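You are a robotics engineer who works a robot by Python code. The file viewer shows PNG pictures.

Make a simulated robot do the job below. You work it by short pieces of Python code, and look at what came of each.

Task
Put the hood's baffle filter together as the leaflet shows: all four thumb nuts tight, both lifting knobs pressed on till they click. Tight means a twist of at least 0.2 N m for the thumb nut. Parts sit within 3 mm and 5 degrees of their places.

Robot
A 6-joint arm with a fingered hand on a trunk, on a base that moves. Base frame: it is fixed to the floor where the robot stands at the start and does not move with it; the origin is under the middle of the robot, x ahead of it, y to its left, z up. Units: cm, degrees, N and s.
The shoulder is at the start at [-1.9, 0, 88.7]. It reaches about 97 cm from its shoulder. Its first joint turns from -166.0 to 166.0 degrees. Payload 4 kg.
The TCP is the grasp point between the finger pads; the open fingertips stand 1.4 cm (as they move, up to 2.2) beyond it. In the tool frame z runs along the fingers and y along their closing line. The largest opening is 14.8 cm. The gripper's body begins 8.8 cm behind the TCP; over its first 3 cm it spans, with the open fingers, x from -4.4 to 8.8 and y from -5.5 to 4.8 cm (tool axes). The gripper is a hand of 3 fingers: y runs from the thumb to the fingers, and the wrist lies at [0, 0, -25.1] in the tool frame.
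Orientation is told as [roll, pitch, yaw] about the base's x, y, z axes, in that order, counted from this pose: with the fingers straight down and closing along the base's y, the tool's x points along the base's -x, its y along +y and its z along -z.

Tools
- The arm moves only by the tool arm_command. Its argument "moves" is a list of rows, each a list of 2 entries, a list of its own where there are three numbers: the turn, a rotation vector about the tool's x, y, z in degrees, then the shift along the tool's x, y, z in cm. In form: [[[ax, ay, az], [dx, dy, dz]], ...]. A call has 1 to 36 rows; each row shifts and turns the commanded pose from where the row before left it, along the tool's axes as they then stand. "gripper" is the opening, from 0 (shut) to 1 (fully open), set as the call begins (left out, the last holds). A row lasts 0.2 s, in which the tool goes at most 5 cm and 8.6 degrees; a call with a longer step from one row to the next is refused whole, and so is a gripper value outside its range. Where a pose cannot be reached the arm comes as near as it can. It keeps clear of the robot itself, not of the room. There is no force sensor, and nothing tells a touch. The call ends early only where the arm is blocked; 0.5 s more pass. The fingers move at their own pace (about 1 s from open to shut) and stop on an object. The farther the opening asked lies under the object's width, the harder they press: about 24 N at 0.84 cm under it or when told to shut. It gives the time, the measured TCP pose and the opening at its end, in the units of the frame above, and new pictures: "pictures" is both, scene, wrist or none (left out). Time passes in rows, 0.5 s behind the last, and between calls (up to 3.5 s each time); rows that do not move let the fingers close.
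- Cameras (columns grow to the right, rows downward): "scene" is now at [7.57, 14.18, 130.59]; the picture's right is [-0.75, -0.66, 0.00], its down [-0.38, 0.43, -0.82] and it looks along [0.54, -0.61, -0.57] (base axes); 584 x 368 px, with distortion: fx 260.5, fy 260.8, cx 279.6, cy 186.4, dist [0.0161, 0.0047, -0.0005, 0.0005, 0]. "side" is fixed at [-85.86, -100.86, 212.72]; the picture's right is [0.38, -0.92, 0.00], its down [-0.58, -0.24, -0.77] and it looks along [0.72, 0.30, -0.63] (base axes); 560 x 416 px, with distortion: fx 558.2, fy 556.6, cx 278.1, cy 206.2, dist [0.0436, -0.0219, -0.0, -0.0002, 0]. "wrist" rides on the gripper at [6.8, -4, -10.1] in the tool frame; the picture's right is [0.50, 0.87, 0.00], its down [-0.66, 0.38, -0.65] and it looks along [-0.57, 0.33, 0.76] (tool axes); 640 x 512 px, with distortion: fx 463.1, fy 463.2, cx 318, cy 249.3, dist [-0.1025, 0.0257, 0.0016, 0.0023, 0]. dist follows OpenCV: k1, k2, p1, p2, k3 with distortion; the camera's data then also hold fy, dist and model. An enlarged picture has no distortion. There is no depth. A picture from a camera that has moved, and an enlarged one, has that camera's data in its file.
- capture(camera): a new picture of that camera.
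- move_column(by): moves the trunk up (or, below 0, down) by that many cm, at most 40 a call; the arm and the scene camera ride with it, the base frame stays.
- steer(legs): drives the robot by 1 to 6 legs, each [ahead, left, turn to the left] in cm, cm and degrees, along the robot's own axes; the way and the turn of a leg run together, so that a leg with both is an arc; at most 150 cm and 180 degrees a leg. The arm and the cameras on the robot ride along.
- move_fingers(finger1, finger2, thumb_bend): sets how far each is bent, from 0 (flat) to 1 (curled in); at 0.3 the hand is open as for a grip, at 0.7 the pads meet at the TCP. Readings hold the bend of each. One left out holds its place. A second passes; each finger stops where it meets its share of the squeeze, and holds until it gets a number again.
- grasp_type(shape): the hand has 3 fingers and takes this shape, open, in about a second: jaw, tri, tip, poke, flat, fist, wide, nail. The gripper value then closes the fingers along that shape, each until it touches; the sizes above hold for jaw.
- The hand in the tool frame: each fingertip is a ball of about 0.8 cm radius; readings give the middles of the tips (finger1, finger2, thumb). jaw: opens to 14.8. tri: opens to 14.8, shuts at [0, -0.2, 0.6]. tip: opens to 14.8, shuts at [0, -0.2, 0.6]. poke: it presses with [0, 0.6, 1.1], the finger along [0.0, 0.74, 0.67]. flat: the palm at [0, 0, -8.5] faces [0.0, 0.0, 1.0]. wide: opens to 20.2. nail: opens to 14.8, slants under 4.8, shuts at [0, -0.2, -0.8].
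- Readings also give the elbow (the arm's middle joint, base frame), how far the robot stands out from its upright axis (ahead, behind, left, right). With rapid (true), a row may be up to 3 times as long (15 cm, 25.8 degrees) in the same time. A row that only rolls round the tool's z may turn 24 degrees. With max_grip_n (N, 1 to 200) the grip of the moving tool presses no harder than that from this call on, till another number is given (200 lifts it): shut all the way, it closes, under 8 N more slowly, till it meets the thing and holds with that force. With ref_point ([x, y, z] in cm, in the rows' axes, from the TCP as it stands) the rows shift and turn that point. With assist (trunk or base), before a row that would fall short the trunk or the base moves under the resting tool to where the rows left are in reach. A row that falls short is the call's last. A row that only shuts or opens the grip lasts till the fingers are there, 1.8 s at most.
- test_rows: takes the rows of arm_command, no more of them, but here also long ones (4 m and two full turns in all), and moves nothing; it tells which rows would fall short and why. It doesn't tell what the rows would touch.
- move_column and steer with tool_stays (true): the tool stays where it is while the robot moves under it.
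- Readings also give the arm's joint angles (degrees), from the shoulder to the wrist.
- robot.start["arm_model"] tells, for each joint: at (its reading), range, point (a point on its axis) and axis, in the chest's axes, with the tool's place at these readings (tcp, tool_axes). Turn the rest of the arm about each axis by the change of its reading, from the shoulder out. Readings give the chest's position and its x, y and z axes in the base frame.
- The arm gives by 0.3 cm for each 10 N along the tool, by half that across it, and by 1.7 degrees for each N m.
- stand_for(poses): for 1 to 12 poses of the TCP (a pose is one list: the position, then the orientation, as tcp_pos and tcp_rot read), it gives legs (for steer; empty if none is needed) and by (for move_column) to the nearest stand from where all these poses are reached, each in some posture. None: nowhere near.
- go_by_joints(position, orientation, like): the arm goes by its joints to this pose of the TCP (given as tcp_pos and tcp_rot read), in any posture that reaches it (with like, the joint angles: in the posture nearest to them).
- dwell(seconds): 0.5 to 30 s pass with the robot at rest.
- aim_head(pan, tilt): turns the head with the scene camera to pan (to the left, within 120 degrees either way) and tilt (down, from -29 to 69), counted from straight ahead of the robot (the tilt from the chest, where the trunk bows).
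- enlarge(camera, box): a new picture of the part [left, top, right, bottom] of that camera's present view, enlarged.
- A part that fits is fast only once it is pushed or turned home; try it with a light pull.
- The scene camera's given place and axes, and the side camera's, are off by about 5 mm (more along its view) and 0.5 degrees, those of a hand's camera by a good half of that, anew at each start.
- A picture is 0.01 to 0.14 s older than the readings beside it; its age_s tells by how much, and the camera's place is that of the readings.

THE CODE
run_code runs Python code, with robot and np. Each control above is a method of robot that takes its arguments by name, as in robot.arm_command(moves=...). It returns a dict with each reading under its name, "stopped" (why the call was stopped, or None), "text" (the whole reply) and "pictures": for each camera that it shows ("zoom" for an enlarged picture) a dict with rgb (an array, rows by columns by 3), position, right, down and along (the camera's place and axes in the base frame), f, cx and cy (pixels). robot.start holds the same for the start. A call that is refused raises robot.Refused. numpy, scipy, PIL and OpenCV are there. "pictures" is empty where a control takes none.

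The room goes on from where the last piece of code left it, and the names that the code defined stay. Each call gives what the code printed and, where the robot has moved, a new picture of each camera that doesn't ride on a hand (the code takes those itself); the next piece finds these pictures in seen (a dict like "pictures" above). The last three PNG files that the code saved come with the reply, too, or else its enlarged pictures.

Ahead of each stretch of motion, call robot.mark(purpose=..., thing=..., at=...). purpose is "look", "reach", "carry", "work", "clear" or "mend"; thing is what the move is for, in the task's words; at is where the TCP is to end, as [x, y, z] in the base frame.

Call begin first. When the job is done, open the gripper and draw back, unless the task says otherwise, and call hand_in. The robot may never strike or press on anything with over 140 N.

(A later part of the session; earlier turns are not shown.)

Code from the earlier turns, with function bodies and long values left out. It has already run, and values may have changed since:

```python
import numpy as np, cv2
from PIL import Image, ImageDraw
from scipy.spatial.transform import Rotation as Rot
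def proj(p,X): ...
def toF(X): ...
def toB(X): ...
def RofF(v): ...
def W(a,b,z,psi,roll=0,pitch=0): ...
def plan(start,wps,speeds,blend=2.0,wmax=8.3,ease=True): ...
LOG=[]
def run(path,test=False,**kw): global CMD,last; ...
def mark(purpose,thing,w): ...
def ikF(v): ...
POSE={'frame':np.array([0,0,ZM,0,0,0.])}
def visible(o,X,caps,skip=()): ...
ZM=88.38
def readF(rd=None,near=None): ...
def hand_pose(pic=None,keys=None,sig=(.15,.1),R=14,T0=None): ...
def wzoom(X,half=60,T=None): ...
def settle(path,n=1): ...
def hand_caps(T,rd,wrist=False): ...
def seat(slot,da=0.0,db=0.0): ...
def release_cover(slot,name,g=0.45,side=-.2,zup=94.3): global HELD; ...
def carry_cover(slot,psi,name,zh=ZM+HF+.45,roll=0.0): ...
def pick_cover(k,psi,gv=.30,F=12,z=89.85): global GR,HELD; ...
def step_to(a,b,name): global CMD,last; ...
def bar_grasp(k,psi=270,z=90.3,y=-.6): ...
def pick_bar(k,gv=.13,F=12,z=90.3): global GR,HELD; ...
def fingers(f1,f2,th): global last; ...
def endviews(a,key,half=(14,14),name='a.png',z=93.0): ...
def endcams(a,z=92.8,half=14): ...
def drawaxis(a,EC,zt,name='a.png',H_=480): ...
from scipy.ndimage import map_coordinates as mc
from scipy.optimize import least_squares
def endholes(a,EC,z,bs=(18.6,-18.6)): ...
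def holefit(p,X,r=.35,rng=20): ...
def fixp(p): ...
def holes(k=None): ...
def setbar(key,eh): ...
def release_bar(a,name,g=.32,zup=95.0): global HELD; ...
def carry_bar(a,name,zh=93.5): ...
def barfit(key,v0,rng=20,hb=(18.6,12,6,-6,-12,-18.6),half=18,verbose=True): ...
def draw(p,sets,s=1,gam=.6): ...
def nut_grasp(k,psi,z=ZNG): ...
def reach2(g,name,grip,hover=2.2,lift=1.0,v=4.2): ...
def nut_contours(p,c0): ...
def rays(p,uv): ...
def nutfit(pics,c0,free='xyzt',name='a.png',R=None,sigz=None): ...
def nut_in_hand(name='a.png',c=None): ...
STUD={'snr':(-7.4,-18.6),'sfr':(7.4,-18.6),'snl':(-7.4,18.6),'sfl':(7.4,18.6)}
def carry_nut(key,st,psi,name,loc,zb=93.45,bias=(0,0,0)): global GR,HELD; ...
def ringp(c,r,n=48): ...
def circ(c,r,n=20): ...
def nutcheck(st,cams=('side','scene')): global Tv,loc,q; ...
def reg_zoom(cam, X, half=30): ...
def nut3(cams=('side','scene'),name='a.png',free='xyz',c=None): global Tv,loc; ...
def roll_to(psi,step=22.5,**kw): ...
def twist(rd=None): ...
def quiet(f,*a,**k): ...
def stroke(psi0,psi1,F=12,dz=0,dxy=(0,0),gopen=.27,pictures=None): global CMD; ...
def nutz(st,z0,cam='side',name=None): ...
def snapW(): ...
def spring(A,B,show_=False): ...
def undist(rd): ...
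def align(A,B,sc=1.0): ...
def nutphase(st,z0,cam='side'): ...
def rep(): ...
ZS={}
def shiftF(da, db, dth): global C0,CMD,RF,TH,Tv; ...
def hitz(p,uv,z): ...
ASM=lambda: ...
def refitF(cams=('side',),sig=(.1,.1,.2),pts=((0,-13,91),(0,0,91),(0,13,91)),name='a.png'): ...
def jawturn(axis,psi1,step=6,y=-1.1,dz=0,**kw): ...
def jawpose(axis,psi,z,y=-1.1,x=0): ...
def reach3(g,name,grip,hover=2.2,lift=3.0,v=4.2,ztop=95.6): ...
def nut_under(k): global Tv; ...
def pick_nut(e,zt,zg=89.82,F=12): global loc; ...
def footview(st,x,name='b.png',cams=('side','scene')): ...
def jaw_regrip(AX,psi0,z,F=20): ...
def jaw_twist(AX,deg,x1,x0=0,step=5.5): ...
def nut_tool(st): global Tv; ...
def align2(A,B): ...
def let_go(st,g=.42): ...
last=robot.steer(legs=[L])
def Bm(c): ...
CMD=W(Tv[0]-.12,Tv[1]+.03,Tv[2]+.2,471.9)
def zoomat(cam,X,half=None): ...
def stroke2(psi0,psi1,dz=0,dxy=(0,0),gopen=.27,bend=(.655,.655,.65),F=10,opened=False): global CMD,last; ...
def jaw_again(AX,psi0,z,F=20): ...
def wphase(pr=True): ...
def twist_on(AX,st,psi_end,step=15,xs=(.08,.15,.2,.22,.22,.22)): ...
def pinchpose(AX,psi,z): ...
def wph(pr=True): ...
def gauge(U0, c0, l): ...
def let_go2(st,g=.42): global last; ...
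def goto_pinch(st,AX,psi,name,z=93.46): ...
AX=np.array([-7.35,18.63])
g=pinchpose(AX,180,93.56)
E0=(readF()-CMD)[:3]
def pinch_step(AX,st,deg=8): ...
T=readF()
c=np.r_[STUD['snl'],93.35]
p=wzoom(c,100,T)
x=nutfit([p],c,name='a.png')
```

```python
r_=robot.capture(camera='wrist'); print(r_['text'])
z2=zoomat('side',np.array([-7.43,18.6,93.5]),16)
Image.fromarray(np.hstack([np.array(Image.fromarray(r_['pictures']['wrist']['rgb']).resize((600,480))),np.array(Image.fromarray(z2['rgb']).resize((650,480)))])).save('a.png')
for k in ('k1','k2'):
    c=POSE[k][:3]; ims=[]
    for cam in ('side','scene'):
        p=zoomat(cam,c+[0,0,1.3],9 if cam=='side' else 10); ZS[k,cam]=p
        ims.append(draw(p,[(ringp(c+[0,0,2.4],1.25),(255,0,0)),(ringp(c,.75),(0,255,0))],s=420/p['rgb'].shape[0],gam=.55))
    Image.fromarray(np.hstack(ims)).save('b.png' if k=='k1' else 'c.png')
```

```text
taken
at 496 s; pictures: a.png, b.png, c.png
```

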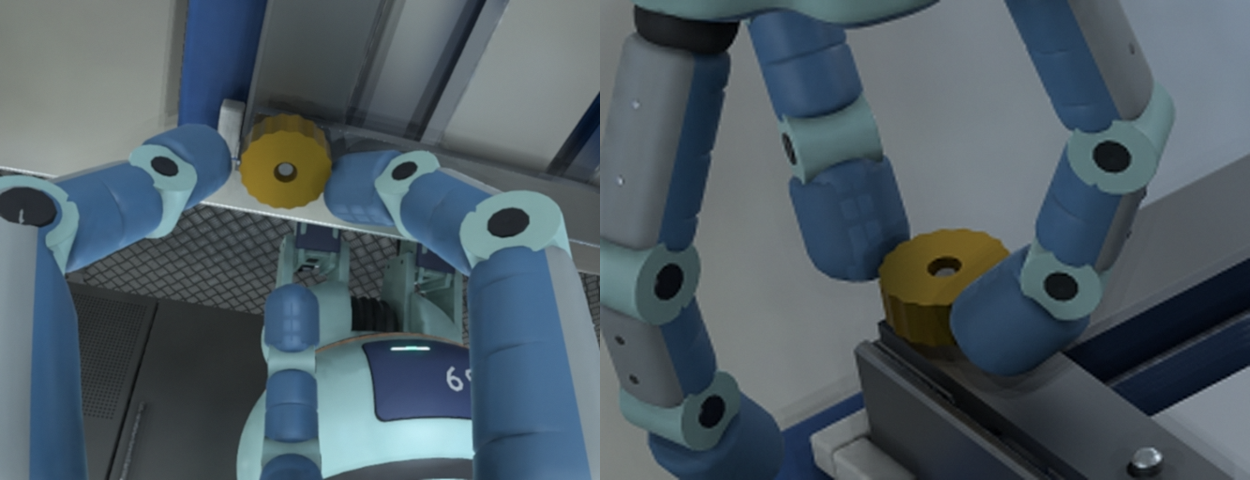

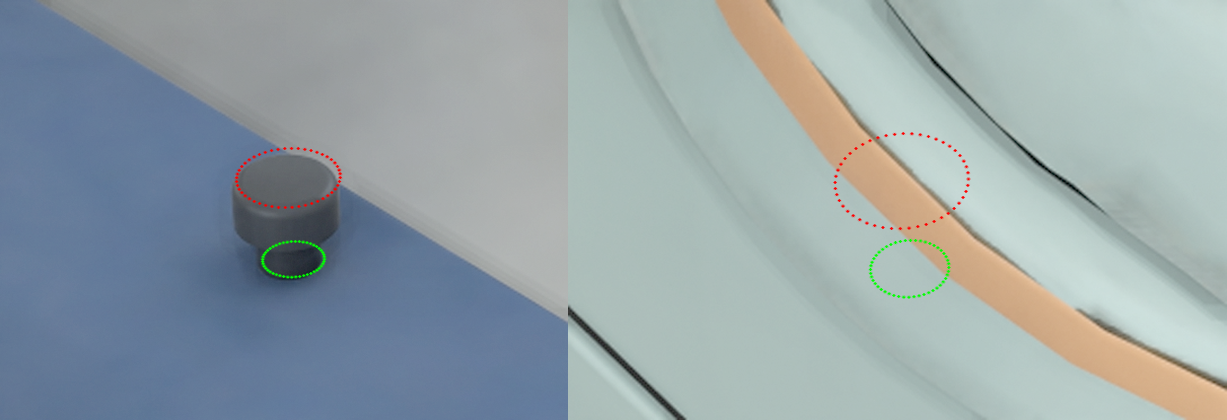

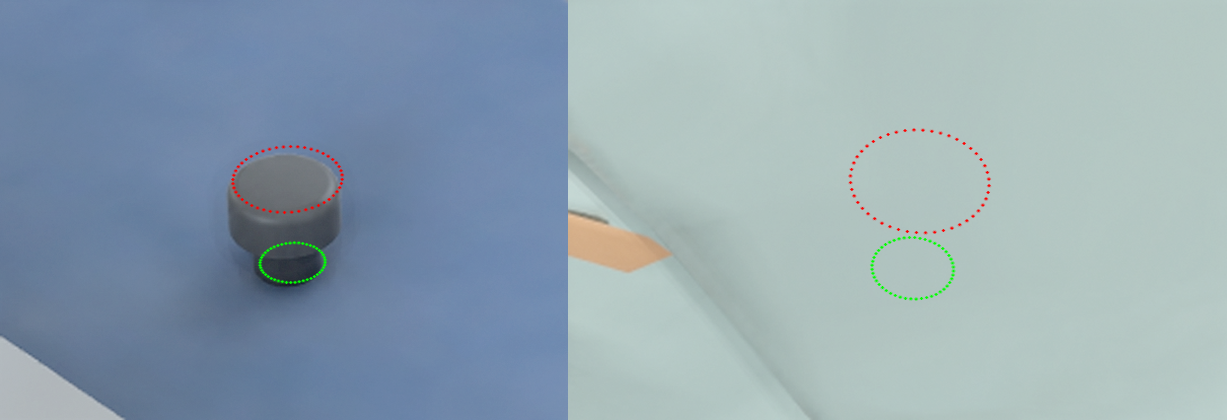

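```python
mark('clear','third thumb nut',CMD+[0,0,3,0,0,0])
c0=CMD.copy(); c0[:3]+=RofF(CMD)@[-.1,.35,0]
run([c0+[0,0,.25,0,0,0],c0+[0,0,.9,0,0,0]],gripper=.36,max_grip_n=12)
POSE['k2'][:2]=[17.5,-5.9]; POSE['k1'][:2]=[26.15,5.42]
g=W(17.45,-5.85,90.95,145); print(ikF(g))
reach3(g,'first lifting knob',None,hover=2.2,lift=2.4,ztop=96.0)
Tv=readF(); c=POSE['k2'][:3]
pw=wzoom(c+[0,0,1.6],105); ps=zoomat('side',c+[0,0,1.3],9)
Image.fromarray(np.hstack([draw(pw,[],s=600/pw['rgb'].shape[0],gam=.5),draw(ps,[],s=600/ps['rgb'].shape[0],gam=.5)])).save('a.png')
nutphase('snl',93.19)
```

```text
t 497.0 read [ -8.76  17.85  94.47   0.1    0.   164.01] err [-0.05 -0.01  0.01  0.1   0.   -0.28] w 5.27 stop None q7 145.1
   tips [[2.62, 1.46, 0.52], [-3.22, 1.75, 0.55], [-0.06, -3.29, 0.52]] bend [0.58, 0.55, 0.56]
(array([  4.7,  40.2,   0. ,  82.5,   0.8,  50. , 120.8]), np.float64(0.0))
t 500.1 read [ 17.23  -6.09  93.29   0.2    0.3  145.01] err [-0.22 -0.24  0.14  0.2   0.3   0.01] w 5.32 stop None q7 121.2
   tips [[3.0, 1.67, 0.64], [-2.85, 1.73, 0.57], [-0.06, -3.42, 0.64]] bend [0.56, 0.56, 0.56]
   flute phase 18.4 depth 0.0212 89
at 500 s; pictures: scene, side, a.png
```

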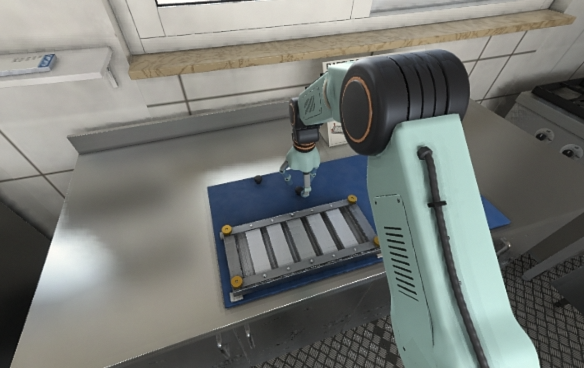

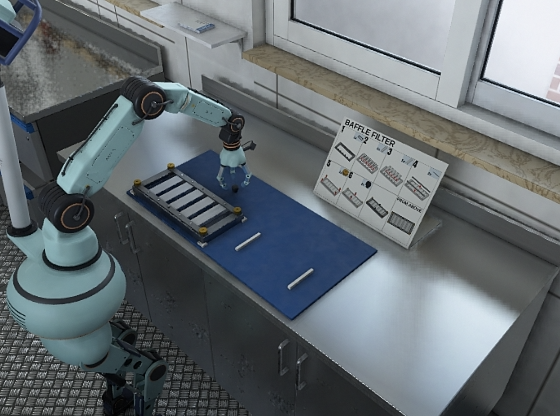

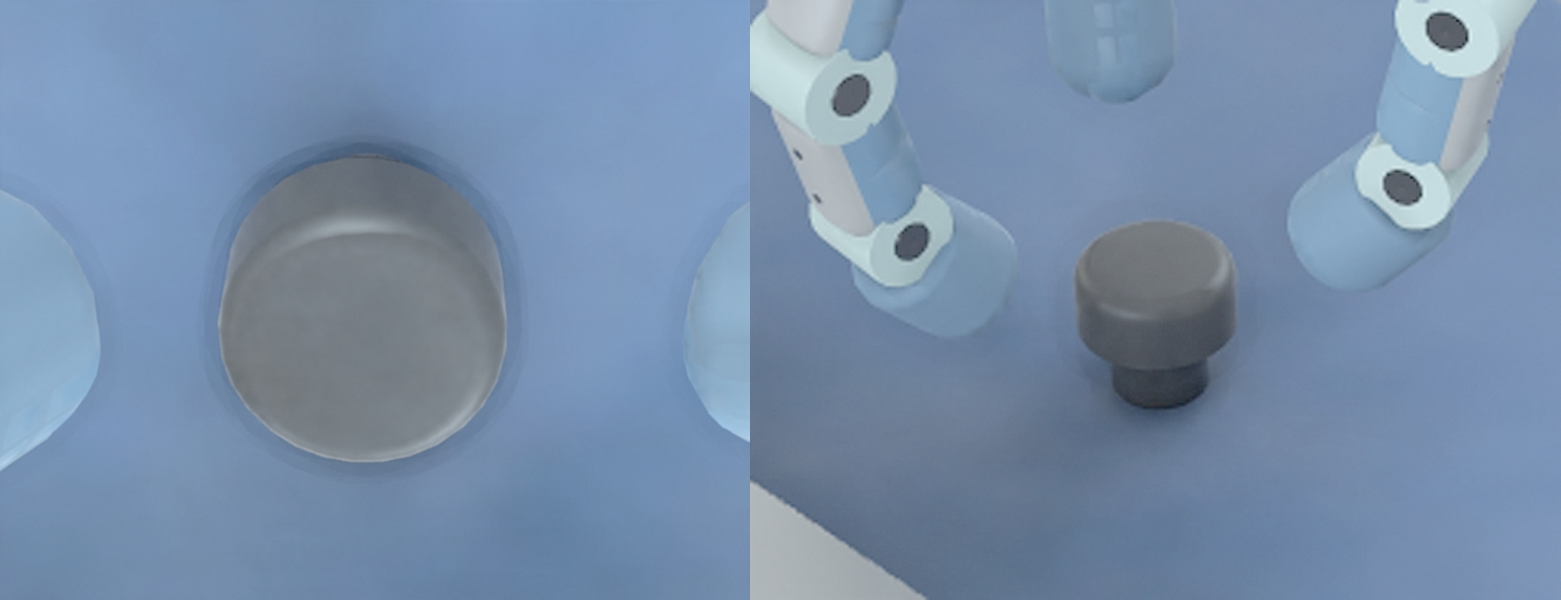

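```python
KS=np.array([1.25,2.4,1.1,.76,.25])   # head radius, height, stem height, stem radius, corner
def knob_pts(x,S=None,n=180):
    R_,Ht,h1,rs,cr=KS if S is None else S; Rm=Rot.from_euler('xy',x[3:5],degrees=True).as_matrix()
    head=[ringp([0,0,h1],R_,n)]+[ringp([0,0,Ht-cr+cr*np.sin(t)],R_-cr+cr*np.cos(t),n) for t in np.linspace(0,np.pi/2,7)]
    stem=[ringp([0,0,0],rs,n),ringp([0,0,h1],rs,n)]
    return [np.vstack(P)@Rm.T+x[:3] for P in (head,stem)]
def knob_edges(p,x,caps,rng=.22):
    out=[]; U=[proj(p,toB(P)) for P in knob_pts(x)]; P3=knob_pts(x); o=toF(p['position']); sc=p['f']/np.linalg.norm(o-x[:3])
    img=cv2.GaussianBlur(255*(p['rgb']/255.)**.6,(0,0),.8); hull=cv2.convexHull(U[0].astype(np.float32))
    keep=dict(POSE); POSE.clear()
    for part in (0,1):
        hl=cv2.convexHull(U[part].astype(np.float32),returnPoints=False)[:,0]; A=U[part][hl]; A3=P3[part][hl]; cen=A.mean(0)
        seg=np.linalg.norm(np.roll(A,-1,0)-A,axis=1); s=np.r_[0,np.cumsum(seg)]; t=np.linspace(0,s[-1],140,endpoint=False); k=np.searchsorted(s,t,'right')-1; w=((t-s[k])/seg[k])[:,None]; k1=(k+1)%len(A)
        u=A[k]*(1-w)+A[k1]*w; X=A3[k]*(1-w)+A3[k1]*w; d=A[k1]-A[k]; n=np.c_[d[:,1],-d[:,0]]/seg[k][:,None]; n*=np.sign(((u-cen)*n).sum(1))[:,None]
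        ok=visible(o,X,caps) if caps else np.ones(len(X),bool)
        if part: ok&=np.array([cv2.pointPolygonTest(hull,(float(a),float(b)),True)<-.08*sc for a,b in u])
        u,n=u[ok],n[ok]
        if not len(u): continue
        r=np.arange(-rng*sc,rng*sc,.25); Q=u[:,None]+n[:,None]*r[None,:,None]
        pr=np.stack([mc(img[...,c],Q.reshape(-1,2).T[::-1],order=1,mode='nearest').reshape(len(u),-1) for c in range(3)],-1); gd=np.linalg.norm(pr[:,6:]-pr[:,:-6],axis=2)
        j=gd.argmax(1); good=gd.max(1)>4; out.append((part,n[good],Q[np.arange(len(u)),j+3][good]))
    POSE.update(keep); return out
def knobfit(views,x0,free=(0,1,2),shape=False,name='a.png',rng=.25,tilt_sig=2.):
    global KS
    x=np.r_[x0,0,0][:5].astype(float); free=list(free)
    for it in range(3):
        E=[knob_edges(p,x,caps,rng if it==0 else .1) for p,caps in views]
        def res(v):
            y=x.copy(); y[free]=v[:len(free)]; S=np.r_[v[len(free):]] if shape else KS; P=knob_pts(y,S,90); o=[]
            for (p,caps),e in zip(views,E):
                sc=p['f']/np.linalg.norm(toF(p['position'])-y[:3]); U=[proj(p,toB(Q)) for Q in P]
                for part,n,u in e: o.append(((n*u).sum(1)-(U[part]@n.T).max(0))/sc)
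            o.append(y[3:5]/tilt_sig*.02); return np.concatenate(o)
        r=least_squares(res,np.r_[x[free],KS] if shape else x[free],loss='cauchy',f_scale=.015,x_scale=.1); x[free]=r.x[:len(free)]
        if shape: KS=r.x[len(free):]
    print('   knob foot',x[:3].round(3),'tilt',x[3:].round(1),'mad',np.median(abs(r.fun)).round(4),[[len(u) for _,_,u in e] for e in E],KS.round(2) if shape else '')
    if name:
        ims=[]
        for (p,caps),e in zip(views,E):
            s=460/p['rgb'].shape[0]*(1 if p['f']<2000 else 1.3); im=draw(p,[],s=s,gam=.55)
            for Q in knob_pts(x):
                h=cv2.convexHull(((proj(p,toB(Q))+.5)*s*16-8).astype(np.int32)); cv2.polylines(im,[h],True,(255,0,0),1,cv2.LINE_AA,4)
            u=(proj(p,toB(x[:3]+[0,0,1]))[0]*s).astype(int); im=np.pad(im,((250,250),(250,250),(0,0))); ims.append(im[u[1]+20:u[1]+480,u[0]+20:u[0]+480])
        Image.fromarray(np.hstack(ims)).save(name)
    return x
x=knobfit([(ps,[])],[17.5,-5.9,ZM],free=(0,1),shape=True,name='b.png')
pc=zoomat('scene',c+[0,0,1.3],10)
xw=knobfit([(pw,[])],[17.4,-5.9,ZM+.2],name='a.png'); print('knob in tool (foot)',(RofF(Tv).T@(xw[:3]-Tv[:3])).round(2))
x2=knobfit([(ps,[]),(pc,hand_caps(Tv,last)[:9])],x[:3],name='c.png')
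```

```text
knob foot [17.456 -5.936 88.38 ] tilt [0. 0.] mad 0.0061 [[140, 59]] [1.26 2.34 1.19 0.77 0.18]
   knob foot [17.682 -5.784 88.685] tilt [0. 0.] mad 0.0075 [[140]] 
knob in tool (foot) [ 0.17 -0.52  4.6 ]
   knob foot [17.535 -5.85  88.299] tilt [0. 0.] mad 0.0122 [[140, 59], [88, 37]]
at 500 s; pictures: b.png, a.png, c.png
```

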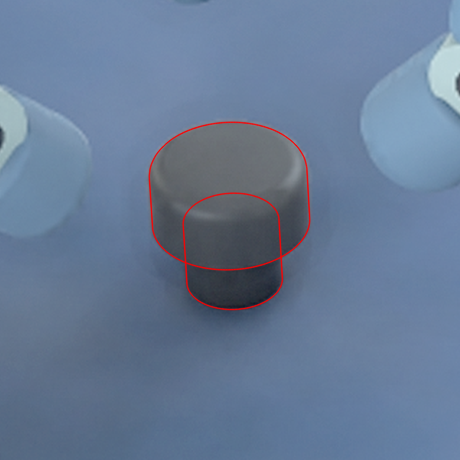

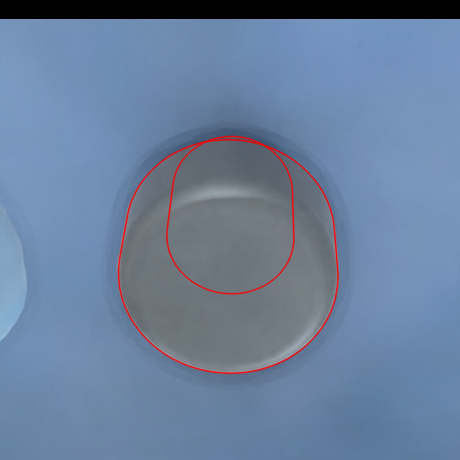

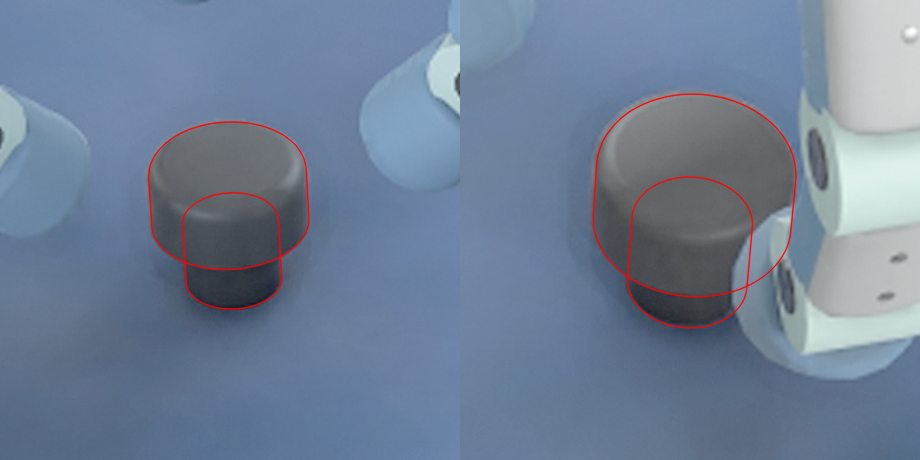

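```python
tgt=CMD+[.27,.25,0,0,0,0]; tgt[2]=90.78
run(plan(CMD,[tgt+[0,0,1.5,0,0,0],tgt],[.6,.6],blend=0,ease=False),pictures='wrist')
def knob_in_hand(name='a.png',z=2.35,free=(0,1,2),caps=True):
    T=readF(); c=T[:3]+RofF(T)@[0,0,z]; p=wzoom(c+[0,0,1.6],105,T); x=knobfit([(p,hand_caps(T,last,True) if caps else [])],c,name=name,free=free); l=RofF(T).T@(x[:3]-T[:3]); print('   foot in tool',l.round(2)); return x,l
x,l=knob_in_hand(caps=False)
```

```text
t 501.5 read [ 17.79  -5.79  91.     0.2    0.3  145.01] err [ 0.07 -0.19  0.22  0.2   0.3   0.01] w 5.32 stop None q7 121.6
   tips [[3.0, 1.67, 0.64], [-2.85, 1.73, 0.57], [-0.06, -3.42, 0.64]] bend [0.56, 0.56, 0.56]
   knob foot [17.824 -5.802 88.627] tilt [0. 0.] mad 0.0057 [[140, 27]] 
   foot in tool [ 0.02 -0.02  2.37]
at 502 s; pictures: scene, side, a.png
```

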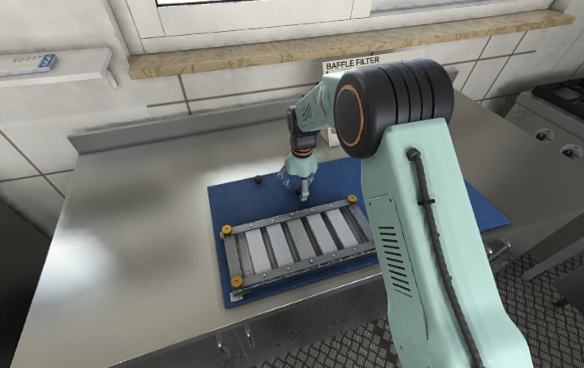

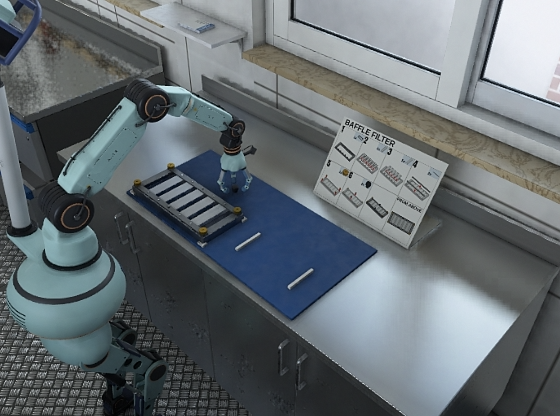

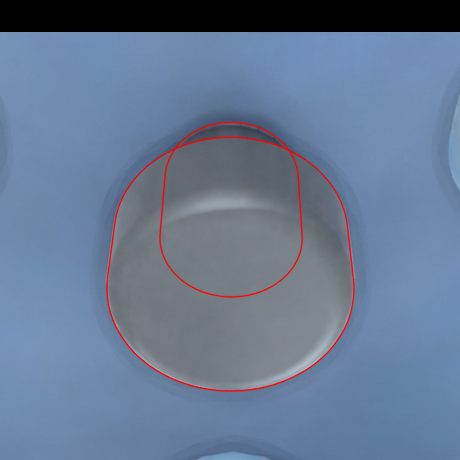

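```python
c0=CMD-[0,0,.08,0,0,0]
run([c0,c0],gripper=.03,max_grip_n=15,pictures='wrist'); x,l=knob_in_hand(name='c.png')
def carry_knob(key,a,name,l,zb=93.05,bias=(0,0,0)):
    hov=W(a,0,zb+l[2],CMD[5]); hov[:2]-=(RofF(hov)@l)[:2]; hov[:3]-=bias
    mark('carry',name,hov-[0,0,1.3,0,0,0]); POSE.pop(key,None)
    up=CMD.copy(); up[2]=hov[2]+1.6
    run(settle(plan(CMD,[up,hov+[0,0,1.6,0,0,0],hov],[1.6,2.8,.8],blend=[2.0,1.0,0])),pictures='wrist')
def knob3(pin,l,free=(0,1,2),cams=('side','scene'),x0=None,name='a.png'):
    global Tv
    Tv,q=hand_pose(keys=ASM()); c=Tv[:3]+RofF(Tv)@l if x0 is None else np.array(x0,float)
    V_=[(wzoom(c+[0,0,1.4],105,Tv),hand_caps(Tv,last,True))]+[(reg_zoom(cam,c+[0,0,.6],16),hand_caps(Tv,last)[:10]) for cam in cams]
    x=knobfit(V_,c,free=free,name=name); l=RofF(Tv).T@(x[:3]-Tv[:3]); print('   foot in tool',l.round(2)); return x,l,V_
carry_knob('k2',7.4,'first lifting knob',l,bias=(0,-.1,-.1))
x,l,V_=knob3((7.4,0),l)
```

```text
t 502.9 read [ 17.59  -5.83  90.75   0.1    0.4  145.01] err [-0.13 -0.23  0.05  0.1   0.4   0.01] w 1.95 stop None q7 121.5
   tips [[1.56, 0.91, 0.68], [-1.55, 0.91, 0.49], [0.08, -1.48, 0.51]] bend [0.65, 0.65, 0.65]
   knob foot [17.482 -5.919 88.598] tilt [0. 0.] mad 0.0049 [[49, 23]] 
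   foot in tool [-0.05  0.13  2.15]
t 505.5 read [  7.3    0.2   95.19   0.2    0.3  145.01] err [-0.21  0.02 -0.11  0.2   0.3   0.01] w 1.93 stop None q7 128.9
   tips [[1.56, 0.91, 0.68], [-1.55, 0.91, 0.49], [0.08, -1.48, 0.51]] bend [0.65, 0.65, 0.65]
   vision [  7.41   0.11  95.36  -0.06   0.82 145.01] -cmd [-0.11 -0.07  0.06 -0.06  0.82  0.01] -read [ 0.1  -0.08  0.17 -0.26  0.52  0.  ] 0.505 1661
    side shift px [1.  0.9] px/cm 43.6 0.421 912
    scene shift px [ 0.9 -2.8] px/cm 55.5 0.463 512
   knob foot [ 7.095  0.068 92.871] tilt [0. 0.] mad 0.0121 [[38, 24], [39, 58], [17]] 
   foot in tool [-0.27  0.22  2.49]
at 506 s; pictures: scene, side, c.png, a.png
```

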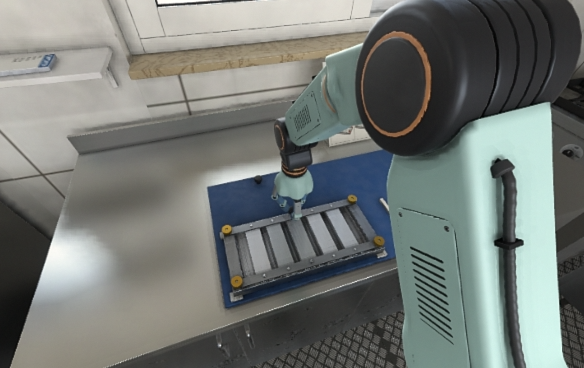

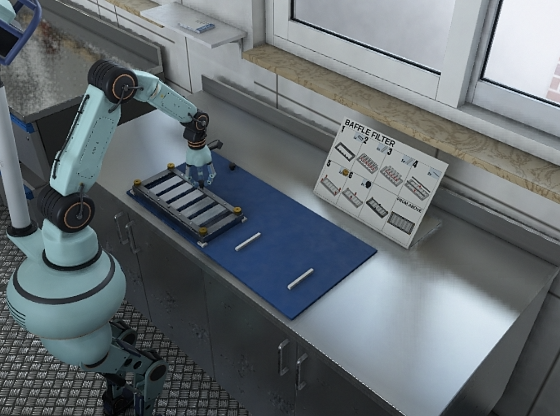

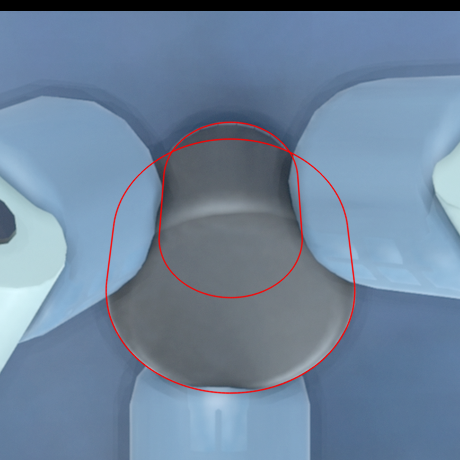

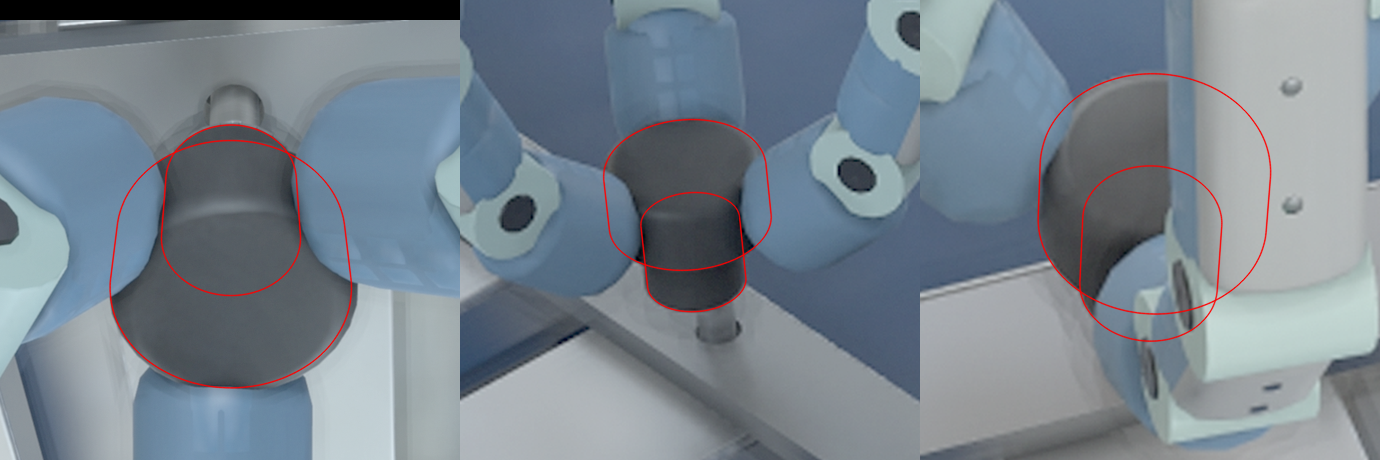

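```python
xt=knobfit(V_[:2],x,free=(0,1,2,3,4),name=None)
c0=CMD+[.27,-.08,0,0,0,0]
run([c0,c0],pictures='wrist')
def pinview(pin,x,V_,name='b.png'):
    ims=[]
    for k,(p_,caps) in enumerate(V_[:2]):
        c=np.r_[pin,92.0]; s=(2.2 if k==0 else 3.2); im=draw(p_,[(ringp([*pin,91.72],.3,24),(255,255,0)),(ringp([x[0],x[1],91.72],.3,24),(255,0,0))],s=s,gam=.7)
        u=(proj(p_,toB(c))[0]*s).astype(int); im=np.pad(im,((250,250),(250,250),(0,0))); ims.append(im[u[1]+30:u[1]+470,u[0]+20:u[0]+480])
    Image.fromarray(np.hstack(ims)).save(name)
x,l,V_=knob3((7.4,0),l,cams=('side',)); pinview((7.39,0),x,V_)
```

```text
knob foot [ 7.092  0.096 92.866] tilt [0.8 0.2] mad 0.0082 [[38, 24], [39, 56]] 
t 506.0 read [  7.59  -0.04  95.32   0.1    0.4  144.81] err [-0.19 -0.14  0.02  0.1   0.4  -0.19] w 1.88 stop None q7 128.6
   tips [[1.56, 0.91, 0.68], [-1.55, 0.91, 0.49], [-0.01, -1.48, 0.64]] bend [0.65, 0.65, 0.65]
   vision [  7.62   0.02  95.36  -0.14   0.84 144.98] -cmd [-0.17 -0.08  0.05 -0.14  0.84 -0.02] -read [ 0.02  0.06  0.04 -0.24  0.44  0.17] 0.505 1660
    side shift px [0.7 0.8] px/cm 43.5 0.414 957
   knob foot [ 7.297 -0.014 92.849] tilt [0. 0.] mad 0.0092 [[40, 22], [41, 58]] 
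   foot in tool [-0.28  0.22  2.5 ]
at 506 s; pictures: scene, side, a.png, b.png
```

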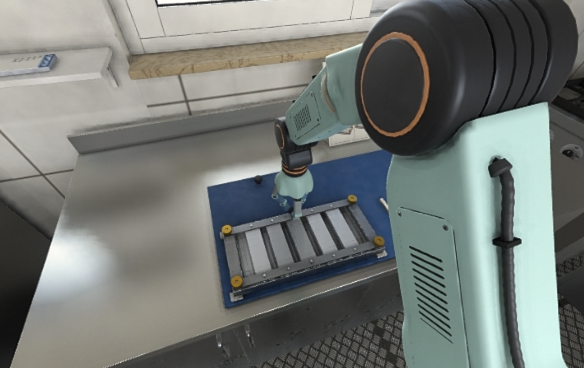

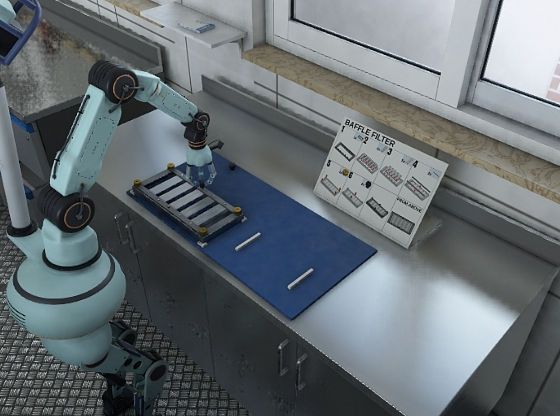

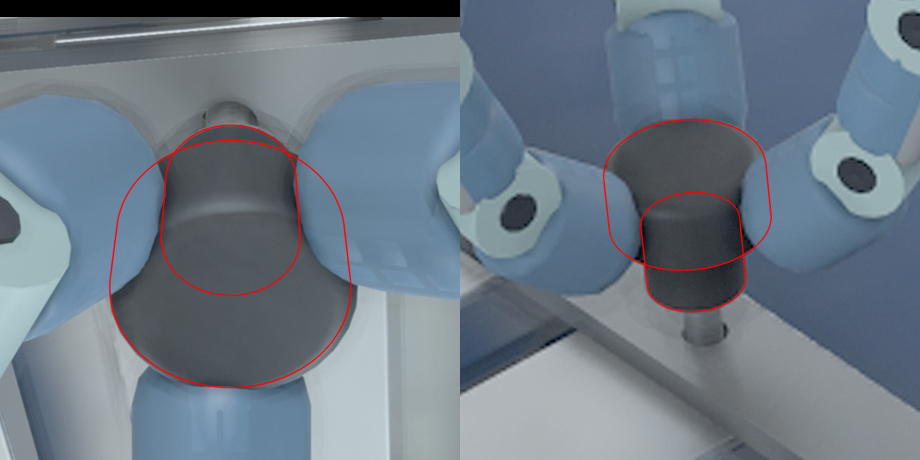

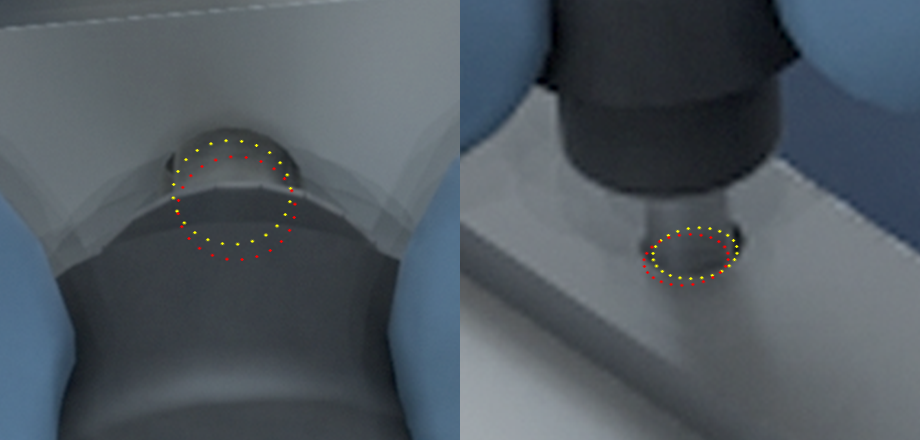

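```python
c0=CMD+[.05,.02,0,0,0,0]
run([c0-[0,0,z_,0,0,0] for z_ in (.15,.4,.7)],pictures='wrist')
x,l,V_=knob3((7.4,0),l,cams=('side',))
```

```text
t 507.0 read [  7.74   0.06  94.59   0.2    0.4  145.01] err [-0.1  -0.06 -0.01  0.2   0.4   0.01] w 1.82 stop None q7 128.6
   tips [[1.34, 0.74, 0.57], [-1.5, 0.83, 0.45], [0.01, -1.31, 0.44]] bend [0.67, 0.66, 0.66]
   vision [  7.79  -0.01  94.71  -0.07   0.78 144.98] -cmd [-0.05 -0.13  0.1  -0.07  0.78 -0.02] -read [ 0.06 -0.07  0.12 -0.27  0.38 -0.02] 0.507 1560
    side shift px [0.8 0.9] px/cm 43.4 0.412 969
   knob foot [ 7.427  0.01  92.215] tilt [0. 0.] mad 0.0091 [[25, 17], [27, 57]] 
   foot in tool [-0.35  0.19  2.49]
at 507 s; pictures: scene, side, a.png
```

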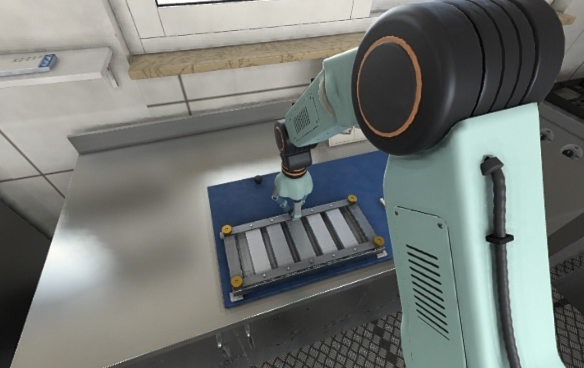

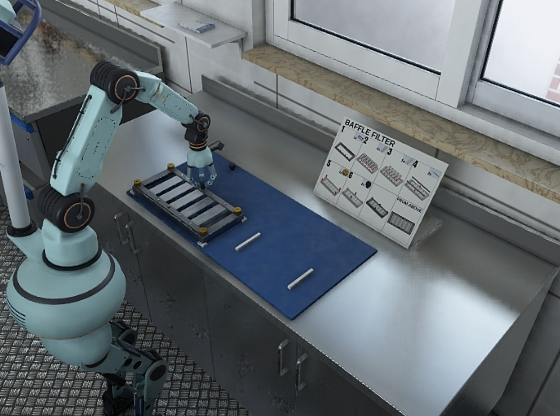

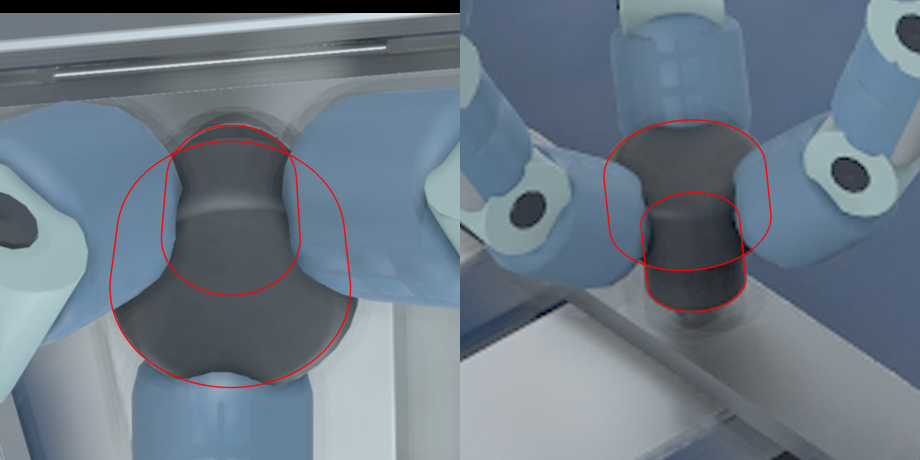

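```python
mark('work','first lifting knob',CMD-[0,0,.5,0,0,0])
c0=CMD+[-.02,0,0,0,0,0]
run([c0-[0,0,z_,0,0,0] for z_ in (.3,.6,.95)],pictures='wrist')
x,l,V_=knob3((7.4,0),l,cams=('side',),x0=[7.41,0,91.9])
```

```text
t 507.8 read [  7.72   0.04  94.1    0.2    0.4  145.01] err [-0.1  -0.08  0.45  0.2   0.4   0.01] w 1.91 stop None q7 128.8
   tips [[1.34, 0.74, 0.57], [-1.5, 0.83, 0.45], [0.03, -1.34, 0.35]] bend [0.67, 0.66, 0.66]
   vision [  7.76   0.03  94.2   -0.15   0.9  144.98] -cmd [-0.06 -0.09  0.55 -0.15  0.9  -0.02] -read [ 0.03 -0.01  0.1  -0.35  0.5  -0.03] 0.513 1471
    side shift px [0.7 0.8] px/cm 43.4 0.404 898
   knob foot [ 7.357 -0.015 91.829] tilt [0. 0.] mad 0.0116 [[26, 16], [30, 56]] 
   foot in tool [-0.34  0.27  2.36]
at 508 s; pictures: scene, side, a.png
```

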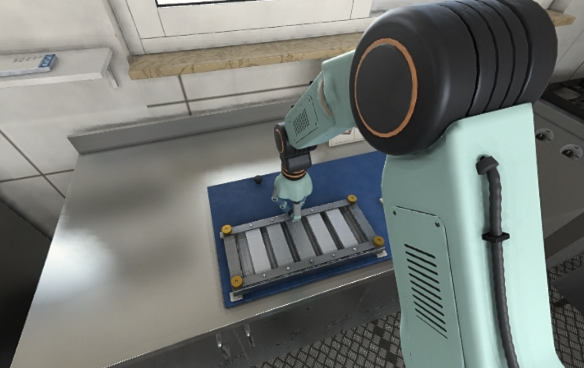

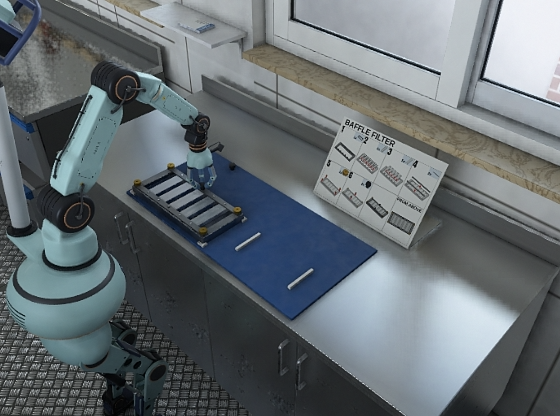

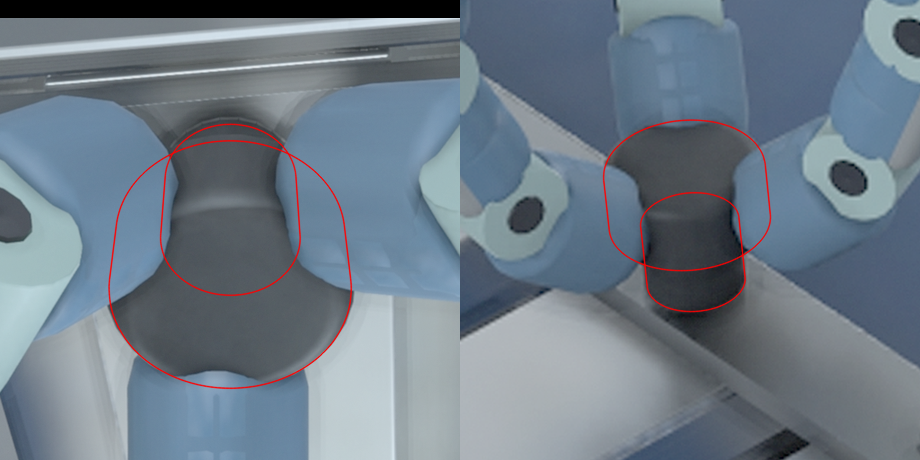

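```python
def knobz(pin,z0,name=None):
    c=np.r_[pin,z0]; p=zoomat('side',c+[0,0,1],9); x=quiet(knobfit,[(p,hand_caps(readF(),last)[:10])],c,free=(0,2),name=name,rng=.2)
    o=toF(p['position']); d=x[:3]-o; h=d[:2]/np.linalg.norm(d[:2]); s=((c[:2]-o[:2])@h)/(d[:2]@h); X=o+s*d; print('   knob foot on the pin axis',X.round(3)); return X[2]
PINF=(7.37,0.0)
knobz(PINF,91.83)
run([CMD-[0,0,.25,0,0,0],CMD-[0,0,.5,0,0,0]],pictures='wrist')
knobz(PINF,91.78,name='b.png'); Tv,q=hand_pose(keys=ASM()); Image.fromarray(last['pictures']['wrist']['rgb']).save('a.png')
```

```text
knob foot on the pin axis [ 7.378 -0.006 91.783]
t 508.3 read [  7.77   0.02  94.07   0.1    0.5  145.01] err [-0.05 -0.1   0.92  0.1   0.5   0.01] w 2.04 stop None q7 128.7
   tips [[1.27, 0.75, 0.41], [-1.5, 0.85, 0.41], [0.03, -1.34, 0.35]] bend [0.67, 0.66, 0.66]
   knob foot on the pin axis [ 7.376 -0.004 91.78 ]
   vision [  7.78   0.02  94.11  -0.22   1.01 144.99] -cmd [-0.04 -0.09  0.95 -0.22  1.01 -0.01] -read [ 0.01  0.01  0.04 -0.32  0.51 -0.02] 0.513 1462
at 508 s; pictures: scene, side, b.png, a.png
```

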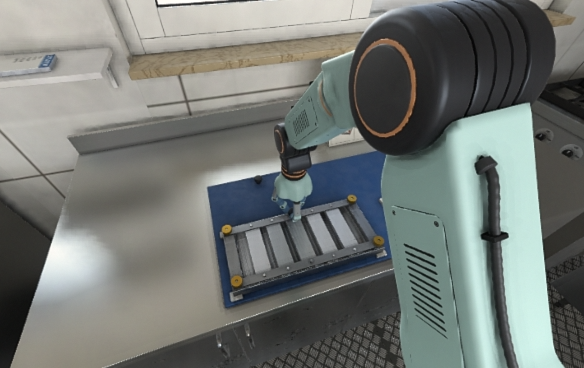

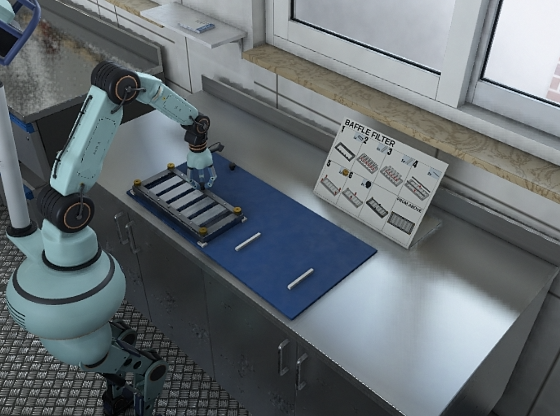

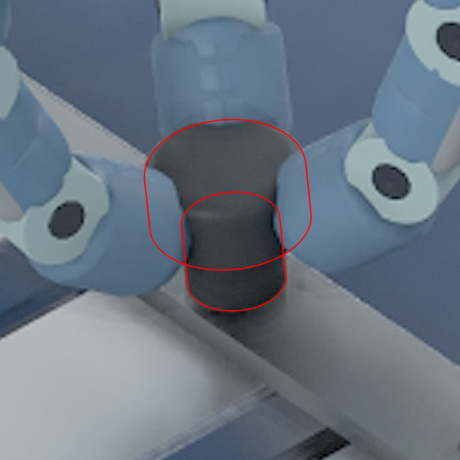

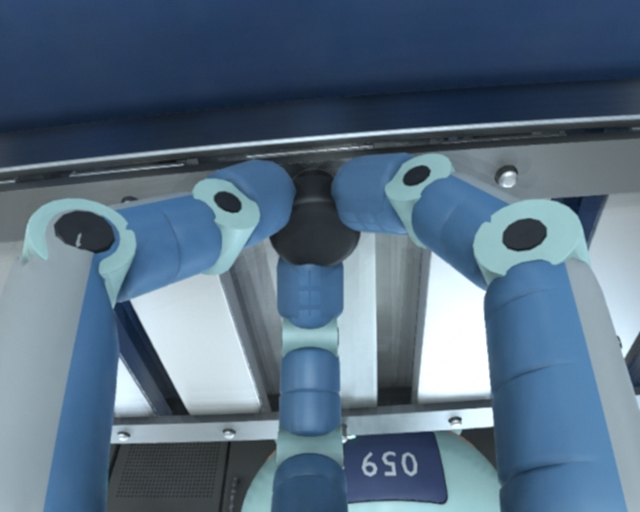

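```python
c0=CMD.copy()
run([c0+[0,0,z_,0,0,0] for z_ in (.5,1.0,1.35)],pictures='wrist')
knobz(PINF,91.85,name='b.png'); Tv,q=hand_pose(keys=ASM()); nutz('sfl',93.17); nutz('sfr',93.13)
```

```text
t 509.1 read [  7.64  -0.01  94.27   0.2    0.3  145.01] err [-0.18 -0.13 -0.23  0.2   0.3   0.01] w 1.95 stop None q7 128.7
   tips [[1.29, 0.9, 0.44], [-1.51, 0.82, 0.55], [0.01, -1.39, 0.41]] bend [0.67, 0.66, 0.66]
   knob foot on the pin axis [ 7.378 -0.006 91.782]
   vision [  7.76   0.01  94.26  -0.1    0.84 144.98] -cmd [-0.06 -0.1  -0.24 -0.1   0.84 -0.02] -read [ 0.12  0.03 -0.01 -0.3   0.54 -0.02] 0.51 1563
   nut top on the stud axis [ 7.404 18.596 93.175] phase 9.6
   nut top on the stud axis [  7.354 -18.6    93.137] phase 4.4
at 509 s; pictures: scene, side, b.png
```

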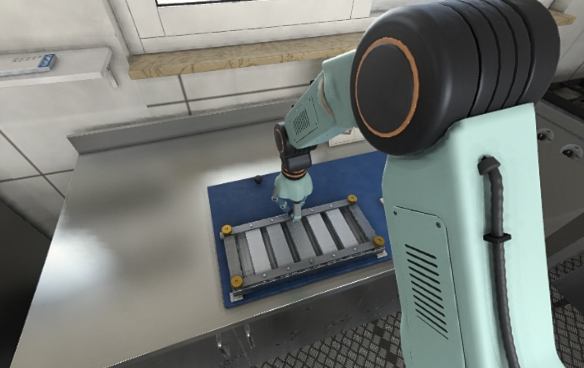

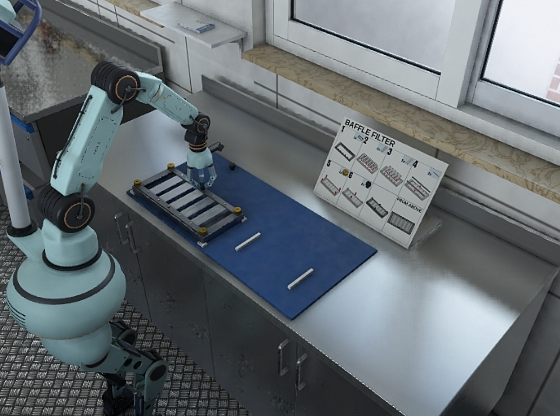

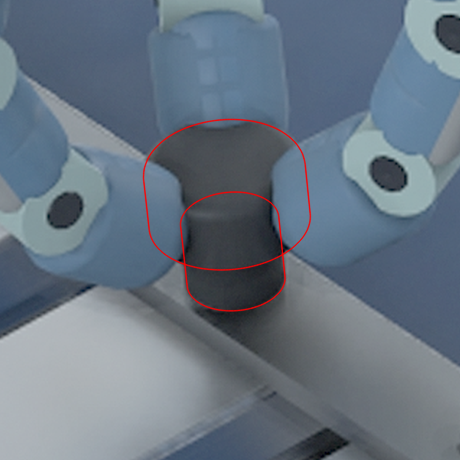

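```python
run([CMD+[0,0,.22,0,0,0]],pictures='wrist')
knobz(PINF,91.85,name='b.png'); Tv,q=hand_pose(keys=ASM()); nutz('sfl',93.17); nutz('sfr',93.13)
```

```text
t 509.8 read [  7.75   0.08  94.86   0.1    0.4  144.91] err [-0.07 -0.03  0.14  0.1   0.4  -0.09] w 1.97 stop None q7 128.7
   tips [[1.29, 0.9, 0.44], [-1.51, 0.82, 0.55], [0.05, -1.35, 0.51]] bend [0.67, 0.66, 0.66]
   knob foot on the pin axis [ 7.315  0.039 91.722]
   vision [  7.74   0.02  94.76  -0.15   0.88 144.98] -cmd [-0.08 -0.1   0.04 -0.15  0.88 -0.02] -read [-0.01 -0.06 -0.1  -0.25  0.48  0.08] 0.51 1590
   nut top on the stud axis [ 7.404 18.596 93.175] phase 9.5
   nut top on the stud axis [  7.354 -18.6    93.136] phase 1.9
at 510 s; pictures: scene, side, b.png
```

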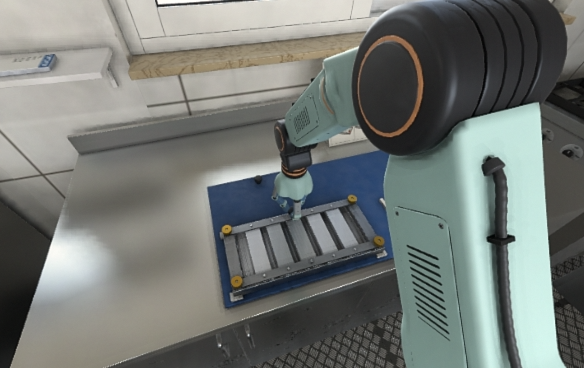

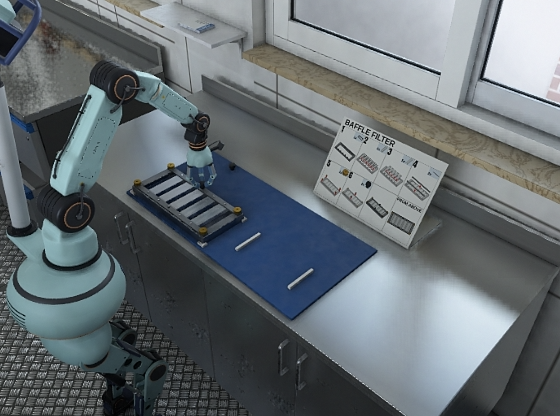

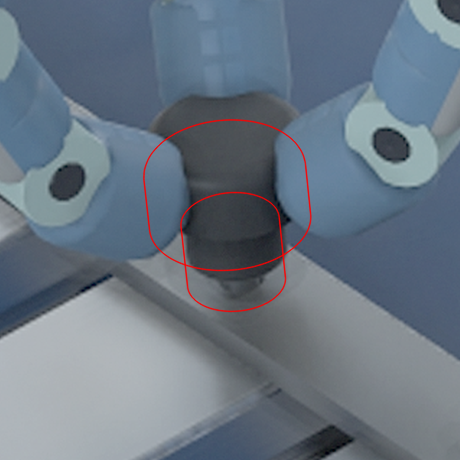

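```python
import inspect
print(CMD, PINF)
print(readF())
print(last['text'][:1500])
r=robot.capture(camera='wrist')
from PIL import Image
Image.fromarray(r['pictures']['wrist']['rgb']).save('w.png')
```

```text
[  7.81892997   0.11838885  94.72237959   0.           0.         145.        ] (7.37, 0.0)
[  7.74833861   0.08393955  94.86         0.1          0.4        144.9076108 ]
t: 509.8
tcp_pos: [50.59, -14.15, 94.81]
tcp_rot: [0.1, 0.4, 122.8]
grip_width: 1.97
shape: jaw
bend: [0.67, 0.66, 0.66]
fingertips: [[1.29, 0.9, 0.44], [-1.51, 0.82, 0.55], [0.05, -1.35, 0.51]]
joint angles: [-1.9, 24.2, 0.0, 106.3, -0.9, 41.9, 128.7]
elbow: [25.8, -5.49, 142.55]
joints allow a turn about the tool's z of: [40.0, -300.0]
trunk travel left (down, up): [-27.9, 3.8]
robot x, y, heading: [6.77, 1.3, -21.2]
stands out: [57.4, 27.5, 35.4, 26.0]
chest position: [1.51, 3.02, 113.33]
chest axes: [[0.9258, -0.3556, -0.1284], [0.3585, 0.9335, 0.0], [0.1198, -0.046, 0.9917]]
head pan, tilt: [-18.1, 47.0]
at 510 s; pictures: w.png
```

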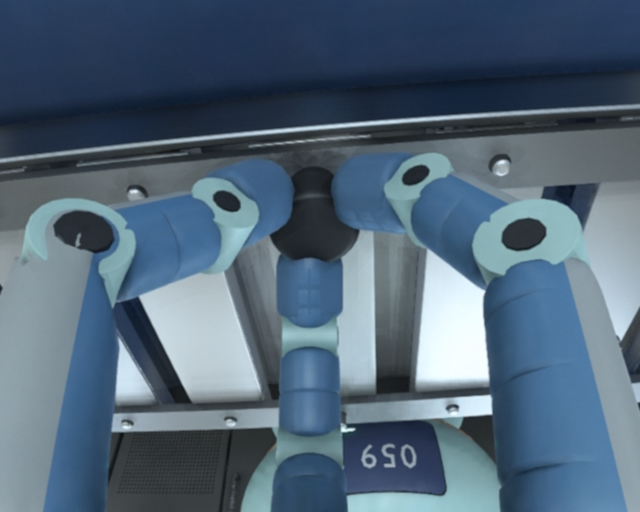

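```python
r=robot.capture(camera='scene'); Image.fromarray(r['pictures']['scene']['rgb']).resize((1168,736)).save('s.png')
r=robot.capture(camera='side'); Image.fromarray(r['pictures']['side']['rgb']).resize((1120,832)).save('d.png')
print(knobz(PINF,92.3,'a.png'))
```

```text
knob foot on the pin axis [ 7.367  0.002 92.304]
92.30441635848021
at 510 s; pictures: s.png, d.png, a.png
```

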